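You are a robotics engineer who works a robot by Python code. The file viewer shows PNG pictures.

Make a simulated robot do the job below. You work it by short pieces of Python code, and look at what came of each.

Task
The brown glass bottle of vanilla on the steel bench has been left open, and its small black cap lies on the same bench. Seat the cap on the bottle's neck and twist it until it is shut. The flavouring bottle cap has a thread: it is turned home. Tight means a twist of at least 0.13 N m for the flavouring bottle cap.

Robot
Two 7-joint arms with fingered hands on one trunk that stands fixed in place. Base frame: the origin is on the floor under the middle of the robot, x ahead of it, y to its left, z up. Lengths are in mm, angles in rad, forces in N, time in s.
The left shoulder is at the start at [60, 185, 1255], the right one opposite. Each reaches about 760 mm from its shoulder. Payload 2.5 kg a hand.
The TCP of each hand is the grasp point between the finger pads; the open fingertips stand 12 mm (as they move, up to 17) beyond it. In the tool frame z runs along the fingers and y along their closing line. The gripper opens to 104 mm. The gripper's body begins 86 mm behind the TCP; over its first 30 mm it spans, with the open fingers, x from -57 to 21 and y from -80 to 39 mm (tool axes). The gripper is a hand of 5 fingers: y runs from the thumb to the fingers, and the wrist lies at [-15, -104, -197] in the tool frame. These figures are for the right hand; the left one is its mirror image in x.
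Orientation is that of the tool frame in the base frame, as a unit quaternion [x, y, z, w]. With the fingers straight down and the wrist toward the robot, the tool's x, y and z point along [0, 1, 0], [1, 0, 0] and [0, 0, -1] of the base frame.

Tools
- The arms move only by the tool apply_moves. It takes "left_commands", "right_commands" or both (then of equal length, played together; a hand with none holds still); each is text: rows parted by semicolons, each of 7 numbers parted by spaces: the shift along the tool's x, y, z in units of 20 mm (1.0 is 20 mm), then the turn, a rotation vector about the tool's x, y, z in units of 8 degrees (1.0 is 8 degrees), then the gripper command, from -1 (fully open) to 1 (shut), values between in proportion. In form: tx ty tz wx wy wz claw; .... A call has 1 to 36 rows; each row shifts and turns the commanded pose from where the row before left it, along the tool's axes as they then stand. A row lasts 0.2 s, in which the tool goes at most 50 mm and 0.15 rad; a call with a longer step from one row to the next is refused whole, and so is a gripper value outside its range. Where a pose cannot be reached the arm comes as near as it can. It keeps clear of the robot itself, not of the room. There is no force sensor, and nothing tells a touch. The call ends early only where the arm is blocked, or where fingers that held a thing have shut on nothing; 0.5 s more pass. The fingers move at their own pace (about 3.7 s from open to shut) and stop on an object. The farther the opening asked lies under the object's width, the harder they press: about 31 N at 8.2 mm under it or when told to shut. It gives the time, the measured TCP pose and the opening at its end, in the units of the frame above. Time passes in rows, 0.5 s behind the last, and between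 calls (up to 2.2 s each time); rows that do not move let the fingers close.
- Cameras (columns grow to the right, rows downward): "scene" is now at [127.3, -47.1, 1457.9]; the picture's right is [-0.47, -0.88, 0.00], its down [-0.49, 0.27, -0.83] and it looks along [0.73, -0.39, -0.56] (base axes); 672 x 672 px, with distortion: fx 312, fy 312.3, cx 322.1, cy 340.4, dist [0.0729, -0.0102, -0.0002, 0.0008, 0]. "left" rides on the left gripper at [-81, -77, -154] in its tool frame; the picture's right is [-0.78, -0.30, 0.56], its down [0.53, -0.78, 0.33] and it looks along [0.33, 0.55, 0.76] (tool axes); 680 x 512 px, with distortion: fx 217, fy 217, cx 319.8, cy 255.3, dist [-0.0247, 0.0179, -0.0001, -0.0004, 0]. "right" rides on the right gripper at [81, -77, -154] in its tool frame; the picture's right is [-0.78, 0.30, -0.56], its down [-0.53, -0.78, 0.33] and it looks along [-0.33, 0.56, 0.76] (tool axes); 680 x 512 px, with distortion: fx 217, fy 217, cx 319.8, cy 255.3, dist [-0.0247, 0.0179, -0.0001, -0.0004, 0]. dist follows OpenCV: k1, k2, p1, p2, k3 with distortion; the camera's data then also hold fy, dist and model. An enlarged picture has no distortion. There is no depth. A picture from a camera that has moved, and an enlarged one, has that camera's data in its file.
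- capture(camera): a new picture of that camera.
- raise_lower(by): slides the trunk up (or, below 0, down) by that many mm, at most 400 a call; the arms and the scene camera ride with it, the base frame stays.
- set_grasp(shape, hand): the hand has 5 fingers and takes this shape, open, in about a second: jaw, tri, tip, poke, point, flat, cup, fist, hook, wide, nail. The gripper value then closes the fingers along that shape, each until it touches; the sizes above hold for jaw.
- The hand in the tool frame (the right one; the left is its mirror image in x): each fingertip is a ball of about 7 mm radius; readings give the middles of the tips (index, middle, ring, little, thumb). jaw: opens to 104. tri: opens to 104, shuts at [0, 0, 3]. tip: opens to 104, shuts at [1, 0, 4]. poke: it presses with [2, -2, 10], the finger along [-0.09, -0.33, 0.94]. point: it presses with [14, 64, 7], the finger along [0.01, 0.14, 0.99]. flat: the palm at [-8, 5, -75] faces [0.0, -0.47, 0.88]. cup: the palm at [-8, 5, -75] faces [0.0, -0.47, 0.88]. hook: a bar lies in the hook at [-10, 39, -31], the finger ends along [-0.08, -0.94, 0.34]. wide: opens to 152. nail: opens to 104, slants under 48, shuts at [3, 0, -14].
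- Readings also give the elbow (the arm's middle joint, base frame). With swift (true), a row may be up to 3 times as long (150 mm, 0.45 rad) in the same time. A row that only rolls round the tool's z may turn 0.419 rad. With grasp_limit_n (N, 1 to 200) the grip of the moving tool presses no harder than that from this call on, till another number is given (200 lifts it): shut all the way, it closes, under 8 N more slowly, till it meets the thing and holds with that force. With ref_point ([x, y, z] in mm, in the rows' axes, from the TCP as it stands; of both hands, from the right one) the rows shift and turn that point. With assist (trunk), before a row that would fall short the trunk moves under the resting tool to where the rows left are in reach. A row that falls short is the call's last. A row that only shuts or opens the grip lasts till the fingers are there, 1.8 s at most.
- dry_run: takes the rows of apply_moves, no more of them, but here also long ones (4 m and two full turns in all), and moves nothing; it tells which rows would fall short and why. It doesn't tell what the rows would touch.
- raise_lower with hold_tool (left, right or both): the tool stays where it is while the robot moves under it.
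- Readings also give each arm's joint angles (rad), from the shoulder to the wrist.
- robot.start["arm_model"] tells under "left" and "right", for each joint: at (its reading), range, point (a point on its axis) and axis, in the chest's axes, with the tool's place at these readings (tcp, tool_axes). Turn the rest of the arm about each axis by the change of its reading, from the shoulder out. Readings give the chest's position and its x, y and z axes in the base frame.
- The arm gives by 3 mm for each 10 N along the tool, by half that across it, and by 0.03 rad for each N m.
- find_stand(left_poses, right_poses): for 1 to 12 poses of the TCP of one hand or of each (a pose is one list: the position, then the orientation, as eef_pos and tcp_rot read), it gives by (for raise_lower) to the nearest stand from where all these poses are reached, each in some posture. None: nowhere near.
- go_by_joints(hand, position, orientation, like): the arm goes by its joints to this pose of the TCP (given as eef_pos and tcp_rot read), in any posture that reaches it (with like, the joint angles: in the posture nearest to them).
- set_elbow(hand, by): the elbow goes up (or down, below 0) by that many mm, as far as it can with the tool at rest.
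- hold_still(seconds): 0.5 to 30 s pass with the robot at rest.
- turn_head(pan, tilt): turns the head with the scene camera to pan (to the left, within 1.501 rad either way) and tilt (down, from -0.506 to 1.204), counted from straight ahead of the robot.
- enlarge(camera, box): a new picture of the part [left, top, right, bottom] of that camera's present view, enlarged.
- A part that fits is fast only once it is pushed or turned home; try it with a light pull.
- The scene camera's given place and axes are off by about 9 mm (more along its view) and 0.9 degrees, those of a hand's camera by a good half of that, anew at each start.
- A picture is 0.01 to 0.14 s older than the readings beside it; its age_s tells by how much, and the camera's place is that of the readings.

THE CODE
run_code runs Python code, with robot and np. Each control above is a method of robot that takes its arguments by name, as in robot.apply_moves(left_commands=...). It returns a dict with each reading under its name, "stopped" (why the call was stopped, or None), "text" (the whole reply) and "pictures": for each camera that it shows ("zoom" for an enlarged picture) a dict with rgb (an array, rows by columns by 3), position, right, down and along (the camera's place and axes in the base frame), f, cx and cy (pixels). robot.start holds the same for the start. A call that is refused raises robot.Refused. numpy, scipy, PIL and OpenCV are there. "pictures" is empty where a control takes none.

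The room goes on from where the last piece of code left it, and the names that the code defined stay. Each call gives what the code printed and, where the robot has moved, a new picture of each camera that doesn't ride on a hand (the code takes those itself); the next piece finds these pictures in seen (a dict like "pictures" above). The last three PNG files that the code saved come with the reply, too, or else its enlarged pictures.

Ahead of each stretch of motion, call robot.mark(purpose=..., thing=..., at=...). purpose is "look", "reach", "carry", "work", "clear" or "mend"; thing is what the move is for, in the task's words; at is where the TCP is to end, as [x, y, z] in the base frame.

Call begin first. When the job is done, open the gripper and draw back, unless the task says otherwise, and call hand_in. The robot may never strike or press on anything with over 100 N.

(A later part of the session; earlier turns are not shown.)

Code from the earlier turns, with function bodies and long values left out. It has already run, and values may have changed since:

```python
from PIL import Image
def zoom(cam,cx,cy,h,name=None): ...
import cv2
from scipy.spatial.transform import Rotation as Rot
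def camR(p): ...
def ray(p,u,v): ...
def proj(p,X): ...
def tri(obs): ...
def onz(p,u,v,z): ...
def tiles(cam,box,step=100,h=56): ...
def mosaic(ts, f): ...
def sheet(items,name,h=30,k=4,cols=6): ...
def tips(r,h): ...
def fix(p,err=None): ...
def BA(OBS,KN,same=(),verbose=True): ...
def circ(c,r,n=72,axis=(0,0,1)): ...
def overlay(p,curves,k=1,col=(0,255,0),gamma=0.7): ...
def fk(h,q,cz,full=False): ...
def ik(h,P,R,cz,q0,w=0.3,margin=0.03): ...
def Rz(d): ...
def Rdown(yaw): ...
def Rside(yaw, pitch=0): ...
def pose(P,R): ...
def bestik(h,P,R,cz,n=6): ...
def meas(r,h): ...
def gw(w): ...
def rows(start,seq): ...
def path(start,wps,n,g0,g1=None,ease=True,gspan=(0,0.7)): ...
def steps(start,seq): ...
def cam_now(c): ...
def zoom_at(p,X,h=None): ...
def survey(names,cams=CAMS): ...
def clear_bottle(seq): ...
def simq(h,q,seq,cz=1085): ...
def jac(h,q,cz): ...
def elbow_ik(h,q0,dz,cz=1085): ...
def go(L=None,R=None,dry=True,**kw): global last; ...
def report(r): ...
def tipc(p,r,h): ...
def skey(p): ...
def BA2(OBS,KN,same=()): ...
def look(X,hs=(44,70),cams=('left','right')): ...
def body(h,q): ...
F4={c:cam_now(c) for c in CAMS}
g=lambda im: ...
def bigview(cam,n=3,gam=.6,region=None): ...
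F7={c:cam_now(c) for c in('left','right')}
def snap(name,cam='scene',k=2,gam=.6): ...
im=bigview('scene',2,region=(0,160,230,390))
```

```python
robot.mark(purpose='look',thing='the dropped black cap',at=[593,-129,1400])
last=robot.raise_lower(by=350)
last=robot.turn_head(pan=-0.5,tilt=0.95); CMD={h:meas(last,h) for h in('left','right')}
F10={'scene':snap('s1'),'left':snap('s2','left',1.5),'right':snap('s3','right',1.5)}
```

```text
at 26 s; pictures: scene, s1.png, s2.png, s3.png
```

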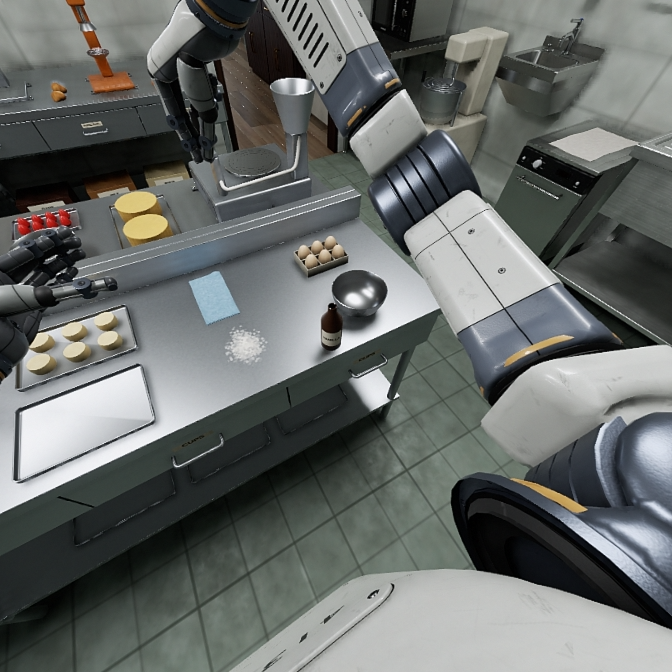

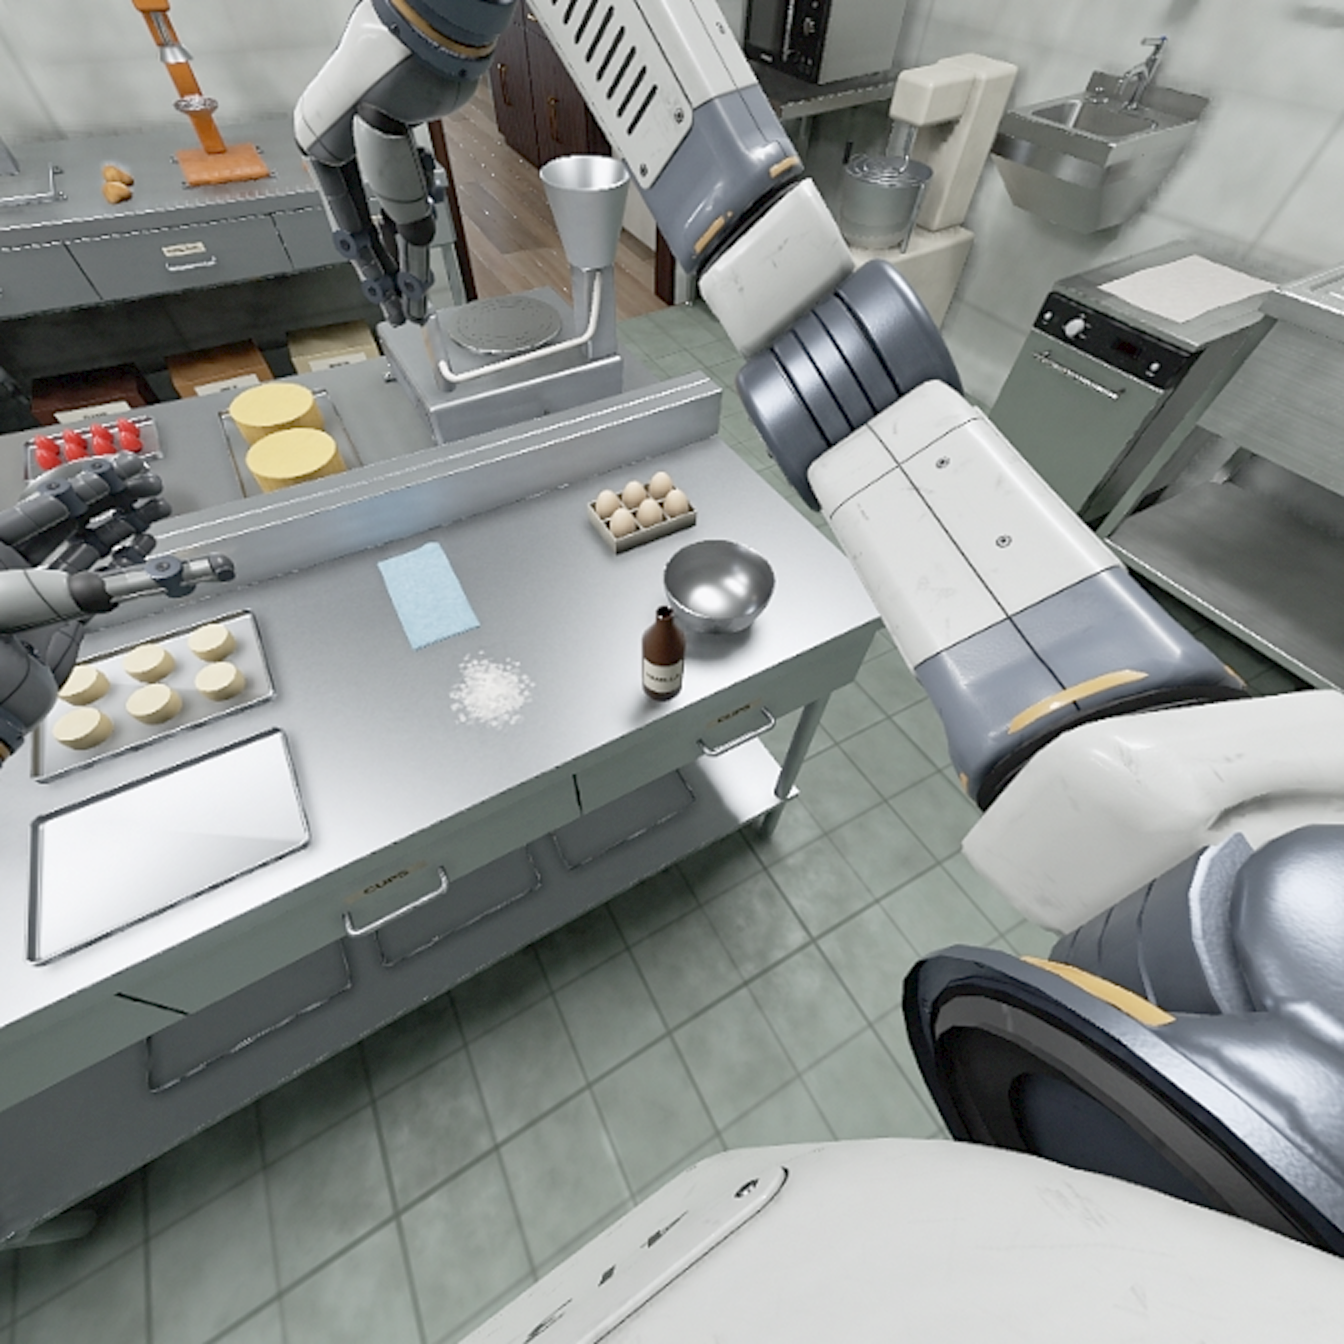

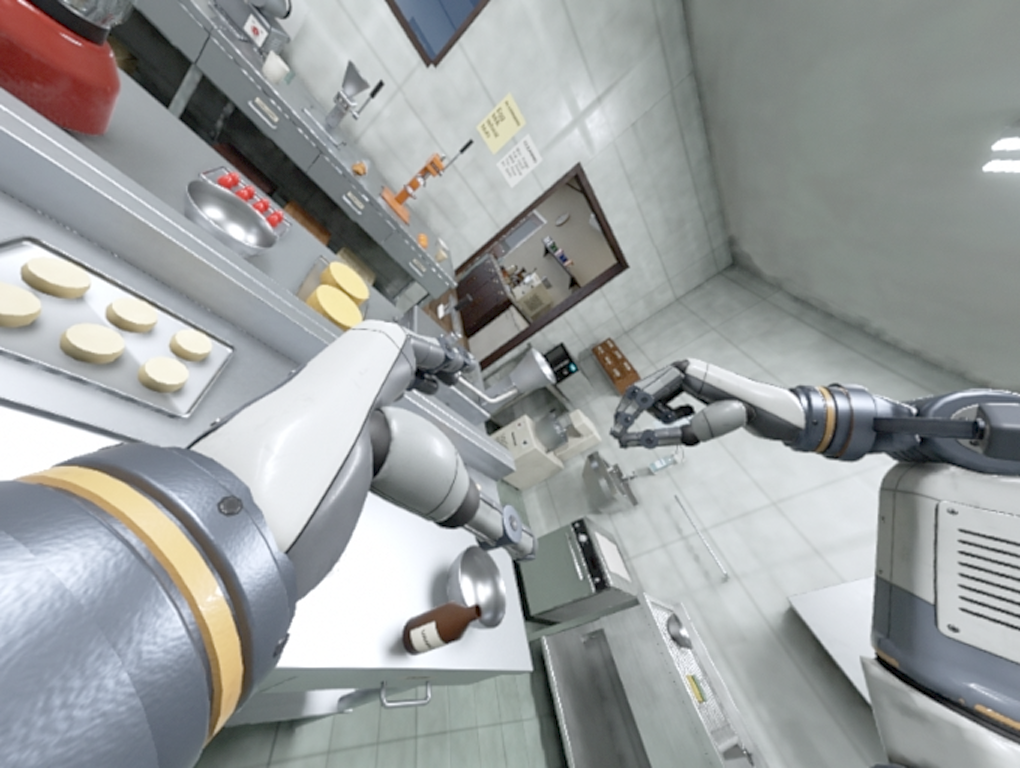

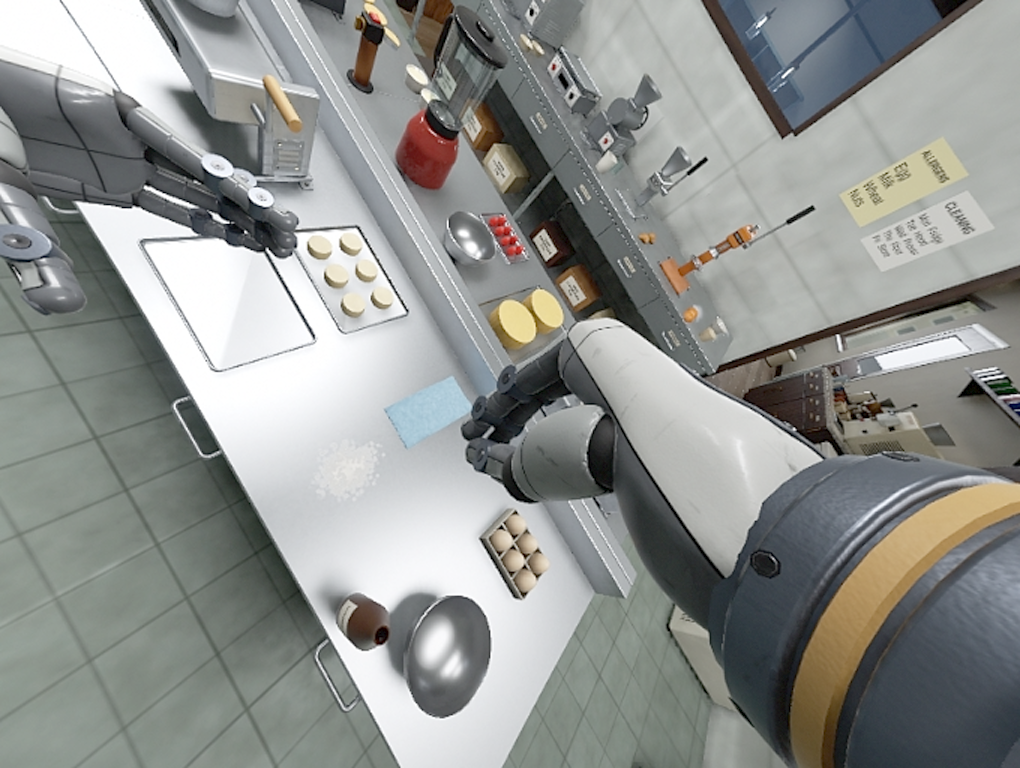

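```python
im=bigview('right',2,region=(215,300,495,510)); Image.fromarray(im).save('s1.png')
im=bigview('right',2,region=(0,300,280,510)); Image.fromarray(im).resize((900,680)).save('s2.png')
im=bigview('scene',2,region=(280,130,480,330)); Image.fromarray(im).resize((1000,1000)).save('s3.png')
```

```text
at 26 s; pictures: s1.png, s2.png, s3.png
```

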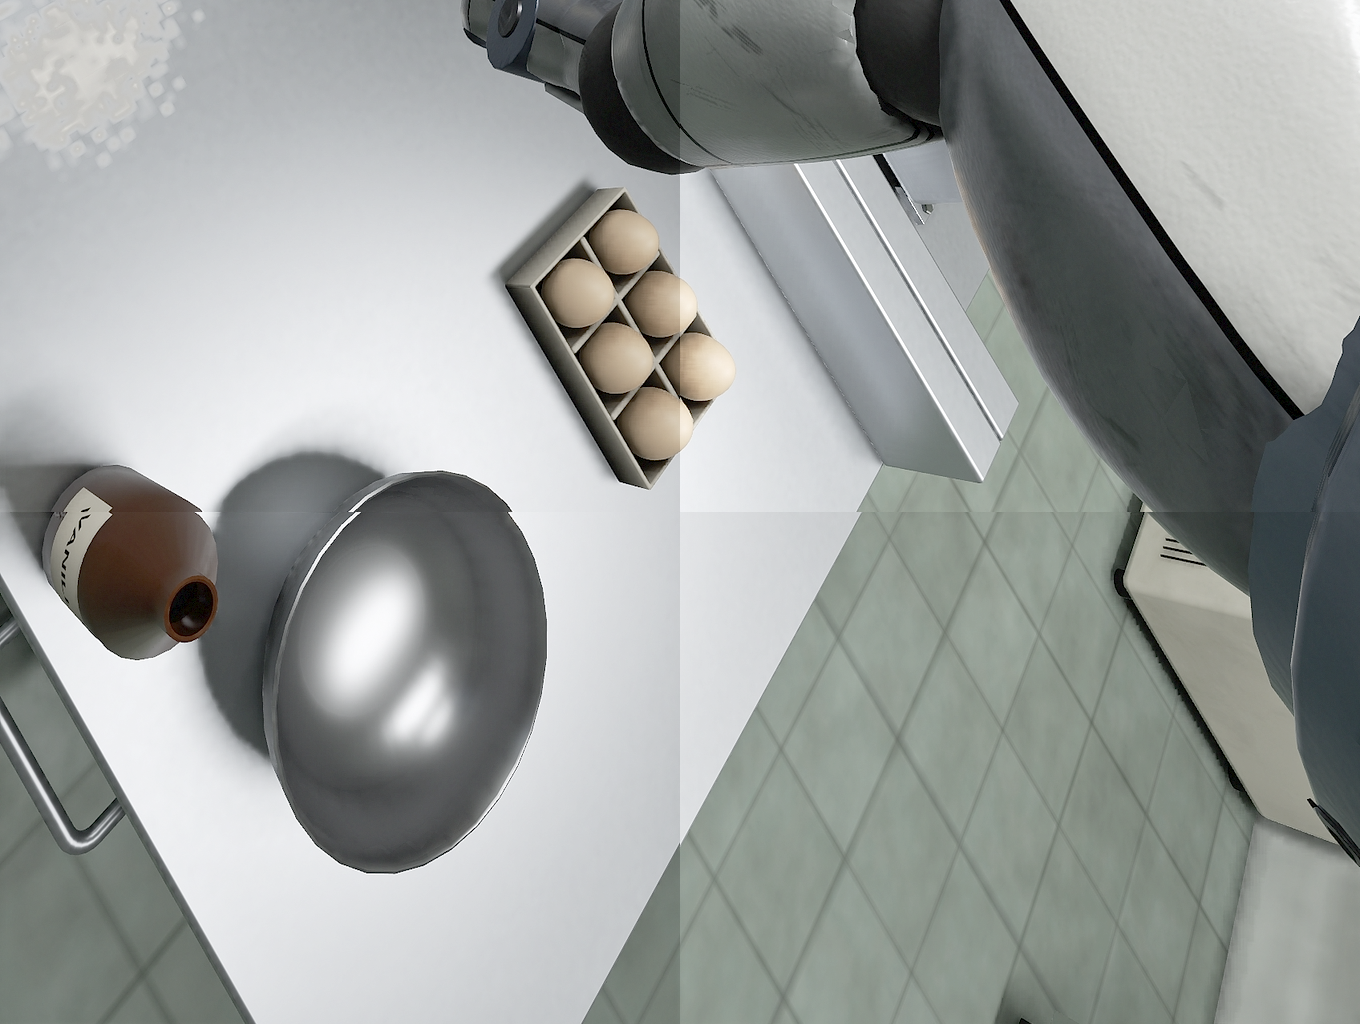

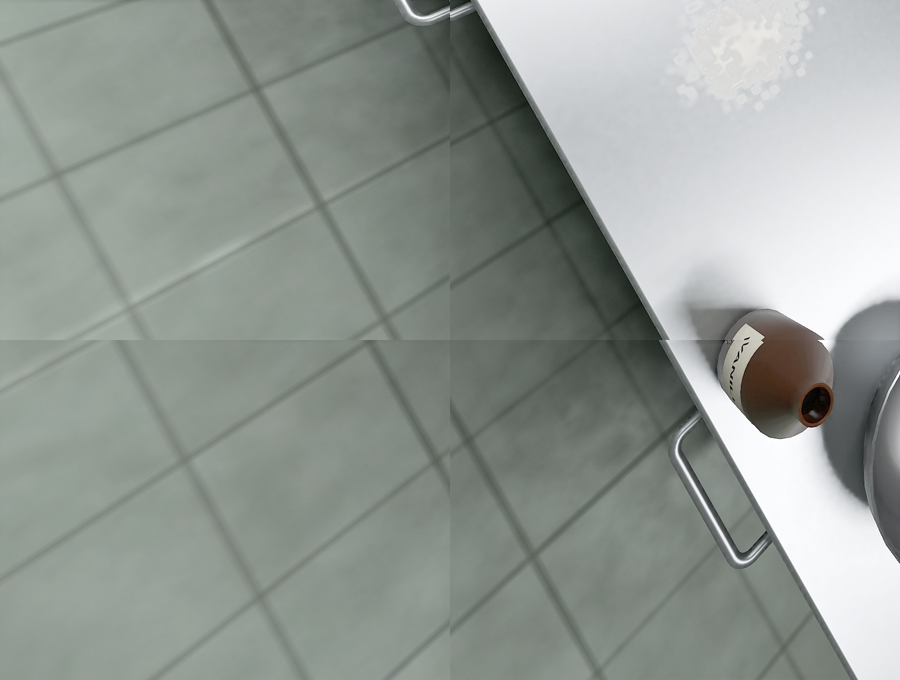

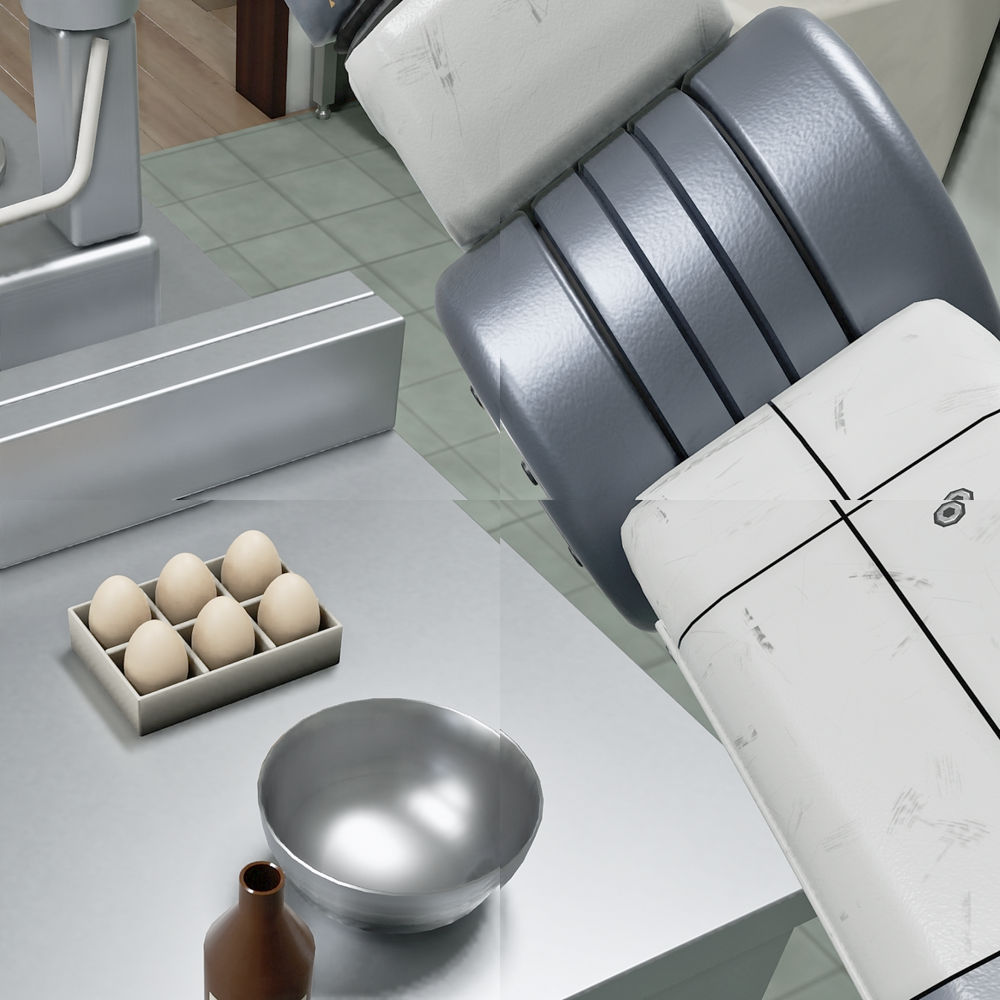

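```python
def aim(R0,zdir):
    z=np.array(zdir,float);z/=np.linalg.norm(z); a=np.cross(R0[:,2],z); n=np.linalg.norm(a)
    return Rot.from_rotvec(a/n*np.arctan2(n,R0[:,2]@z)).as_matrix()@R0 if n>1e-9 else R0
sR=path(CMD['right'],[((350,-270,1050),aim(Rdown(0),(-.45,.15,-.9)))],18,1.0,gw(60))
sL=path(CMD['left'],[((350,270,1050),aim(Rdown(0),(-.45,-.15,-.9)))],18,-1)
print(steps(CMD['right'],sR),steps(CMD['left'],sL))
print(simq('right',np.array(last['right_joint angles']),sR,1435)[-1].round(2),simq('left',np.array(last['left_joint angles']),sL,1435)[-1].round(2))
robot.mark(purpose='look',thing='the dropped black cap',at=[350,-270,1050])
r=go(sL,sR)
if r: F11={'left':snap('s2','left',2),'right':snap('s3','right',2)}
```

```text
(np.float64(33.4), np.float64(0.055)) (np.float64(29.8), np.float64(0.116))
[ 0.16  1.03 -0.42  1.83  1.05 -1.28  0.48  0.  ] [ 0.12  0.98 -0.34  1.83  1.01 -1.33  0.45  0.  ]
stopped: None clock 29.8 chest [-0.6, 0.7, 1435.2] [-830.0, 110.0]
left pos [ 348.4  270.6 1050.3] err [-1.6  0.6  0.3] roterr [-0.0041  0.0057 -0.0009] w 103.5 q [0.129, 0.997, -0.36, 1.834, 1.028, -1.318, 0.456]
   tips [[-6.1, 58.2, 3.0], [11.2, 59.3, 3.8], [27.6, 59.7, 0.1], [42.7, 56.7, -18.9], [-0.5, -59.3, 1.8]]
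right pos [ 349.9 -270.1 1048.4] err [-0.1 -0.1 -1.6] roterr [-0.0026  0.0011  0.0036] w 60.1 q [0.154, 1.018, -0.401, 1.829, 1.035, -1.295, 0.468]
   tips [[9.2, 37.3, 5.4], [-9.6, 37.8, 3.8], [-24.6, -6.3, -56.1], [-36.0, -7.7, -61.7], [-0.1, -38.7, 3.8]]
at 30 s; pictures: scene, s2.png, s3.png
```

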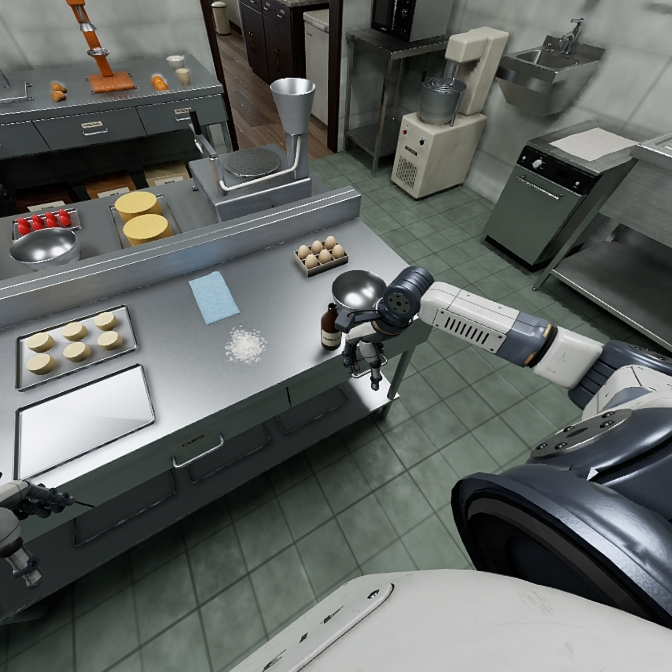

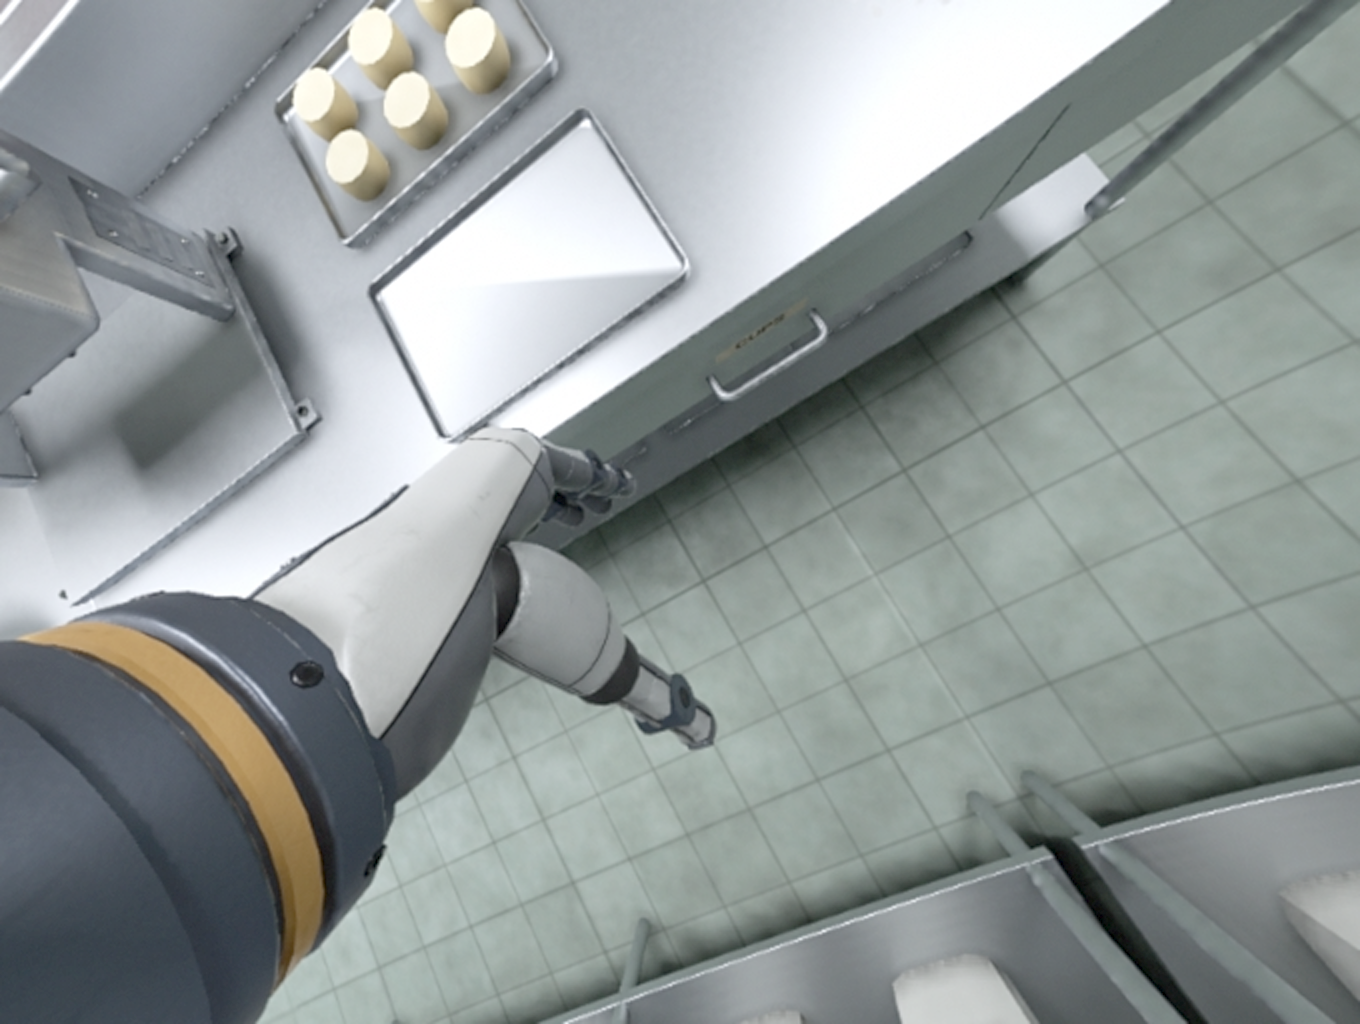

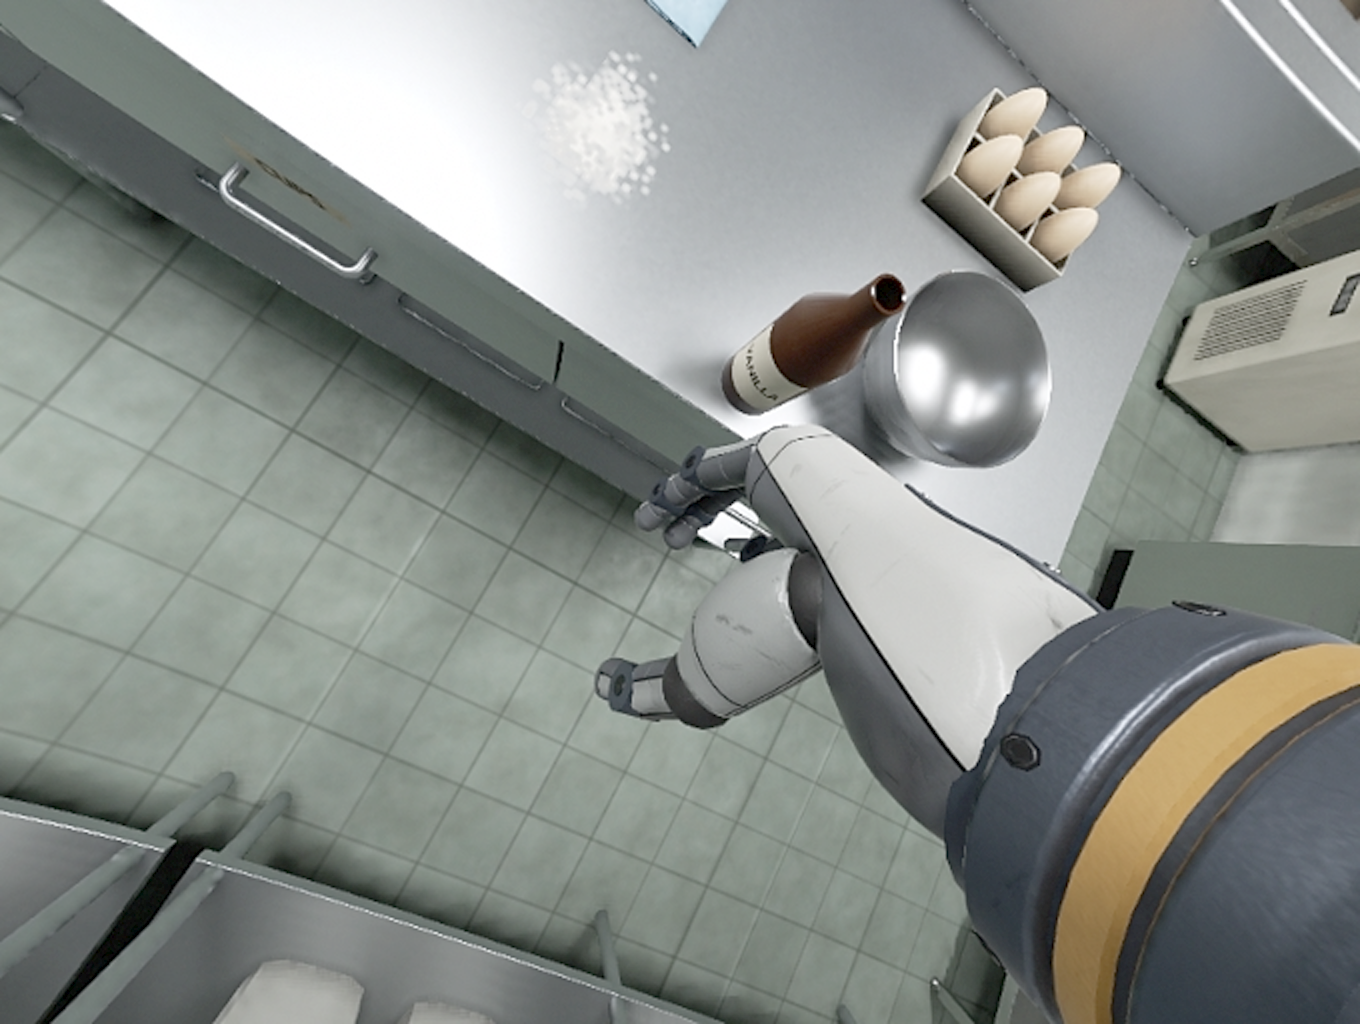

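```python
im=bigview('scene',2,region=(300,140,580,420)); Image.fromarray(im).save('s1.jpg',quality=90)
im=bigview('scene',2,region=(0,110,320,430)); Image.fromarray(im).save('s2.jpg',quality=90)
im=bigview('right',3,gam=.45); Image.fromarray(im).save('s3.jpg',quality=90)
im=bigview('left',3,gam=.45); Image.fromarray(im).save('s4.jpg',quality=90)
```

```text
at 30 s; pictures: 311_zoom.png, 312_zoom.png, 313_zoom.png
```

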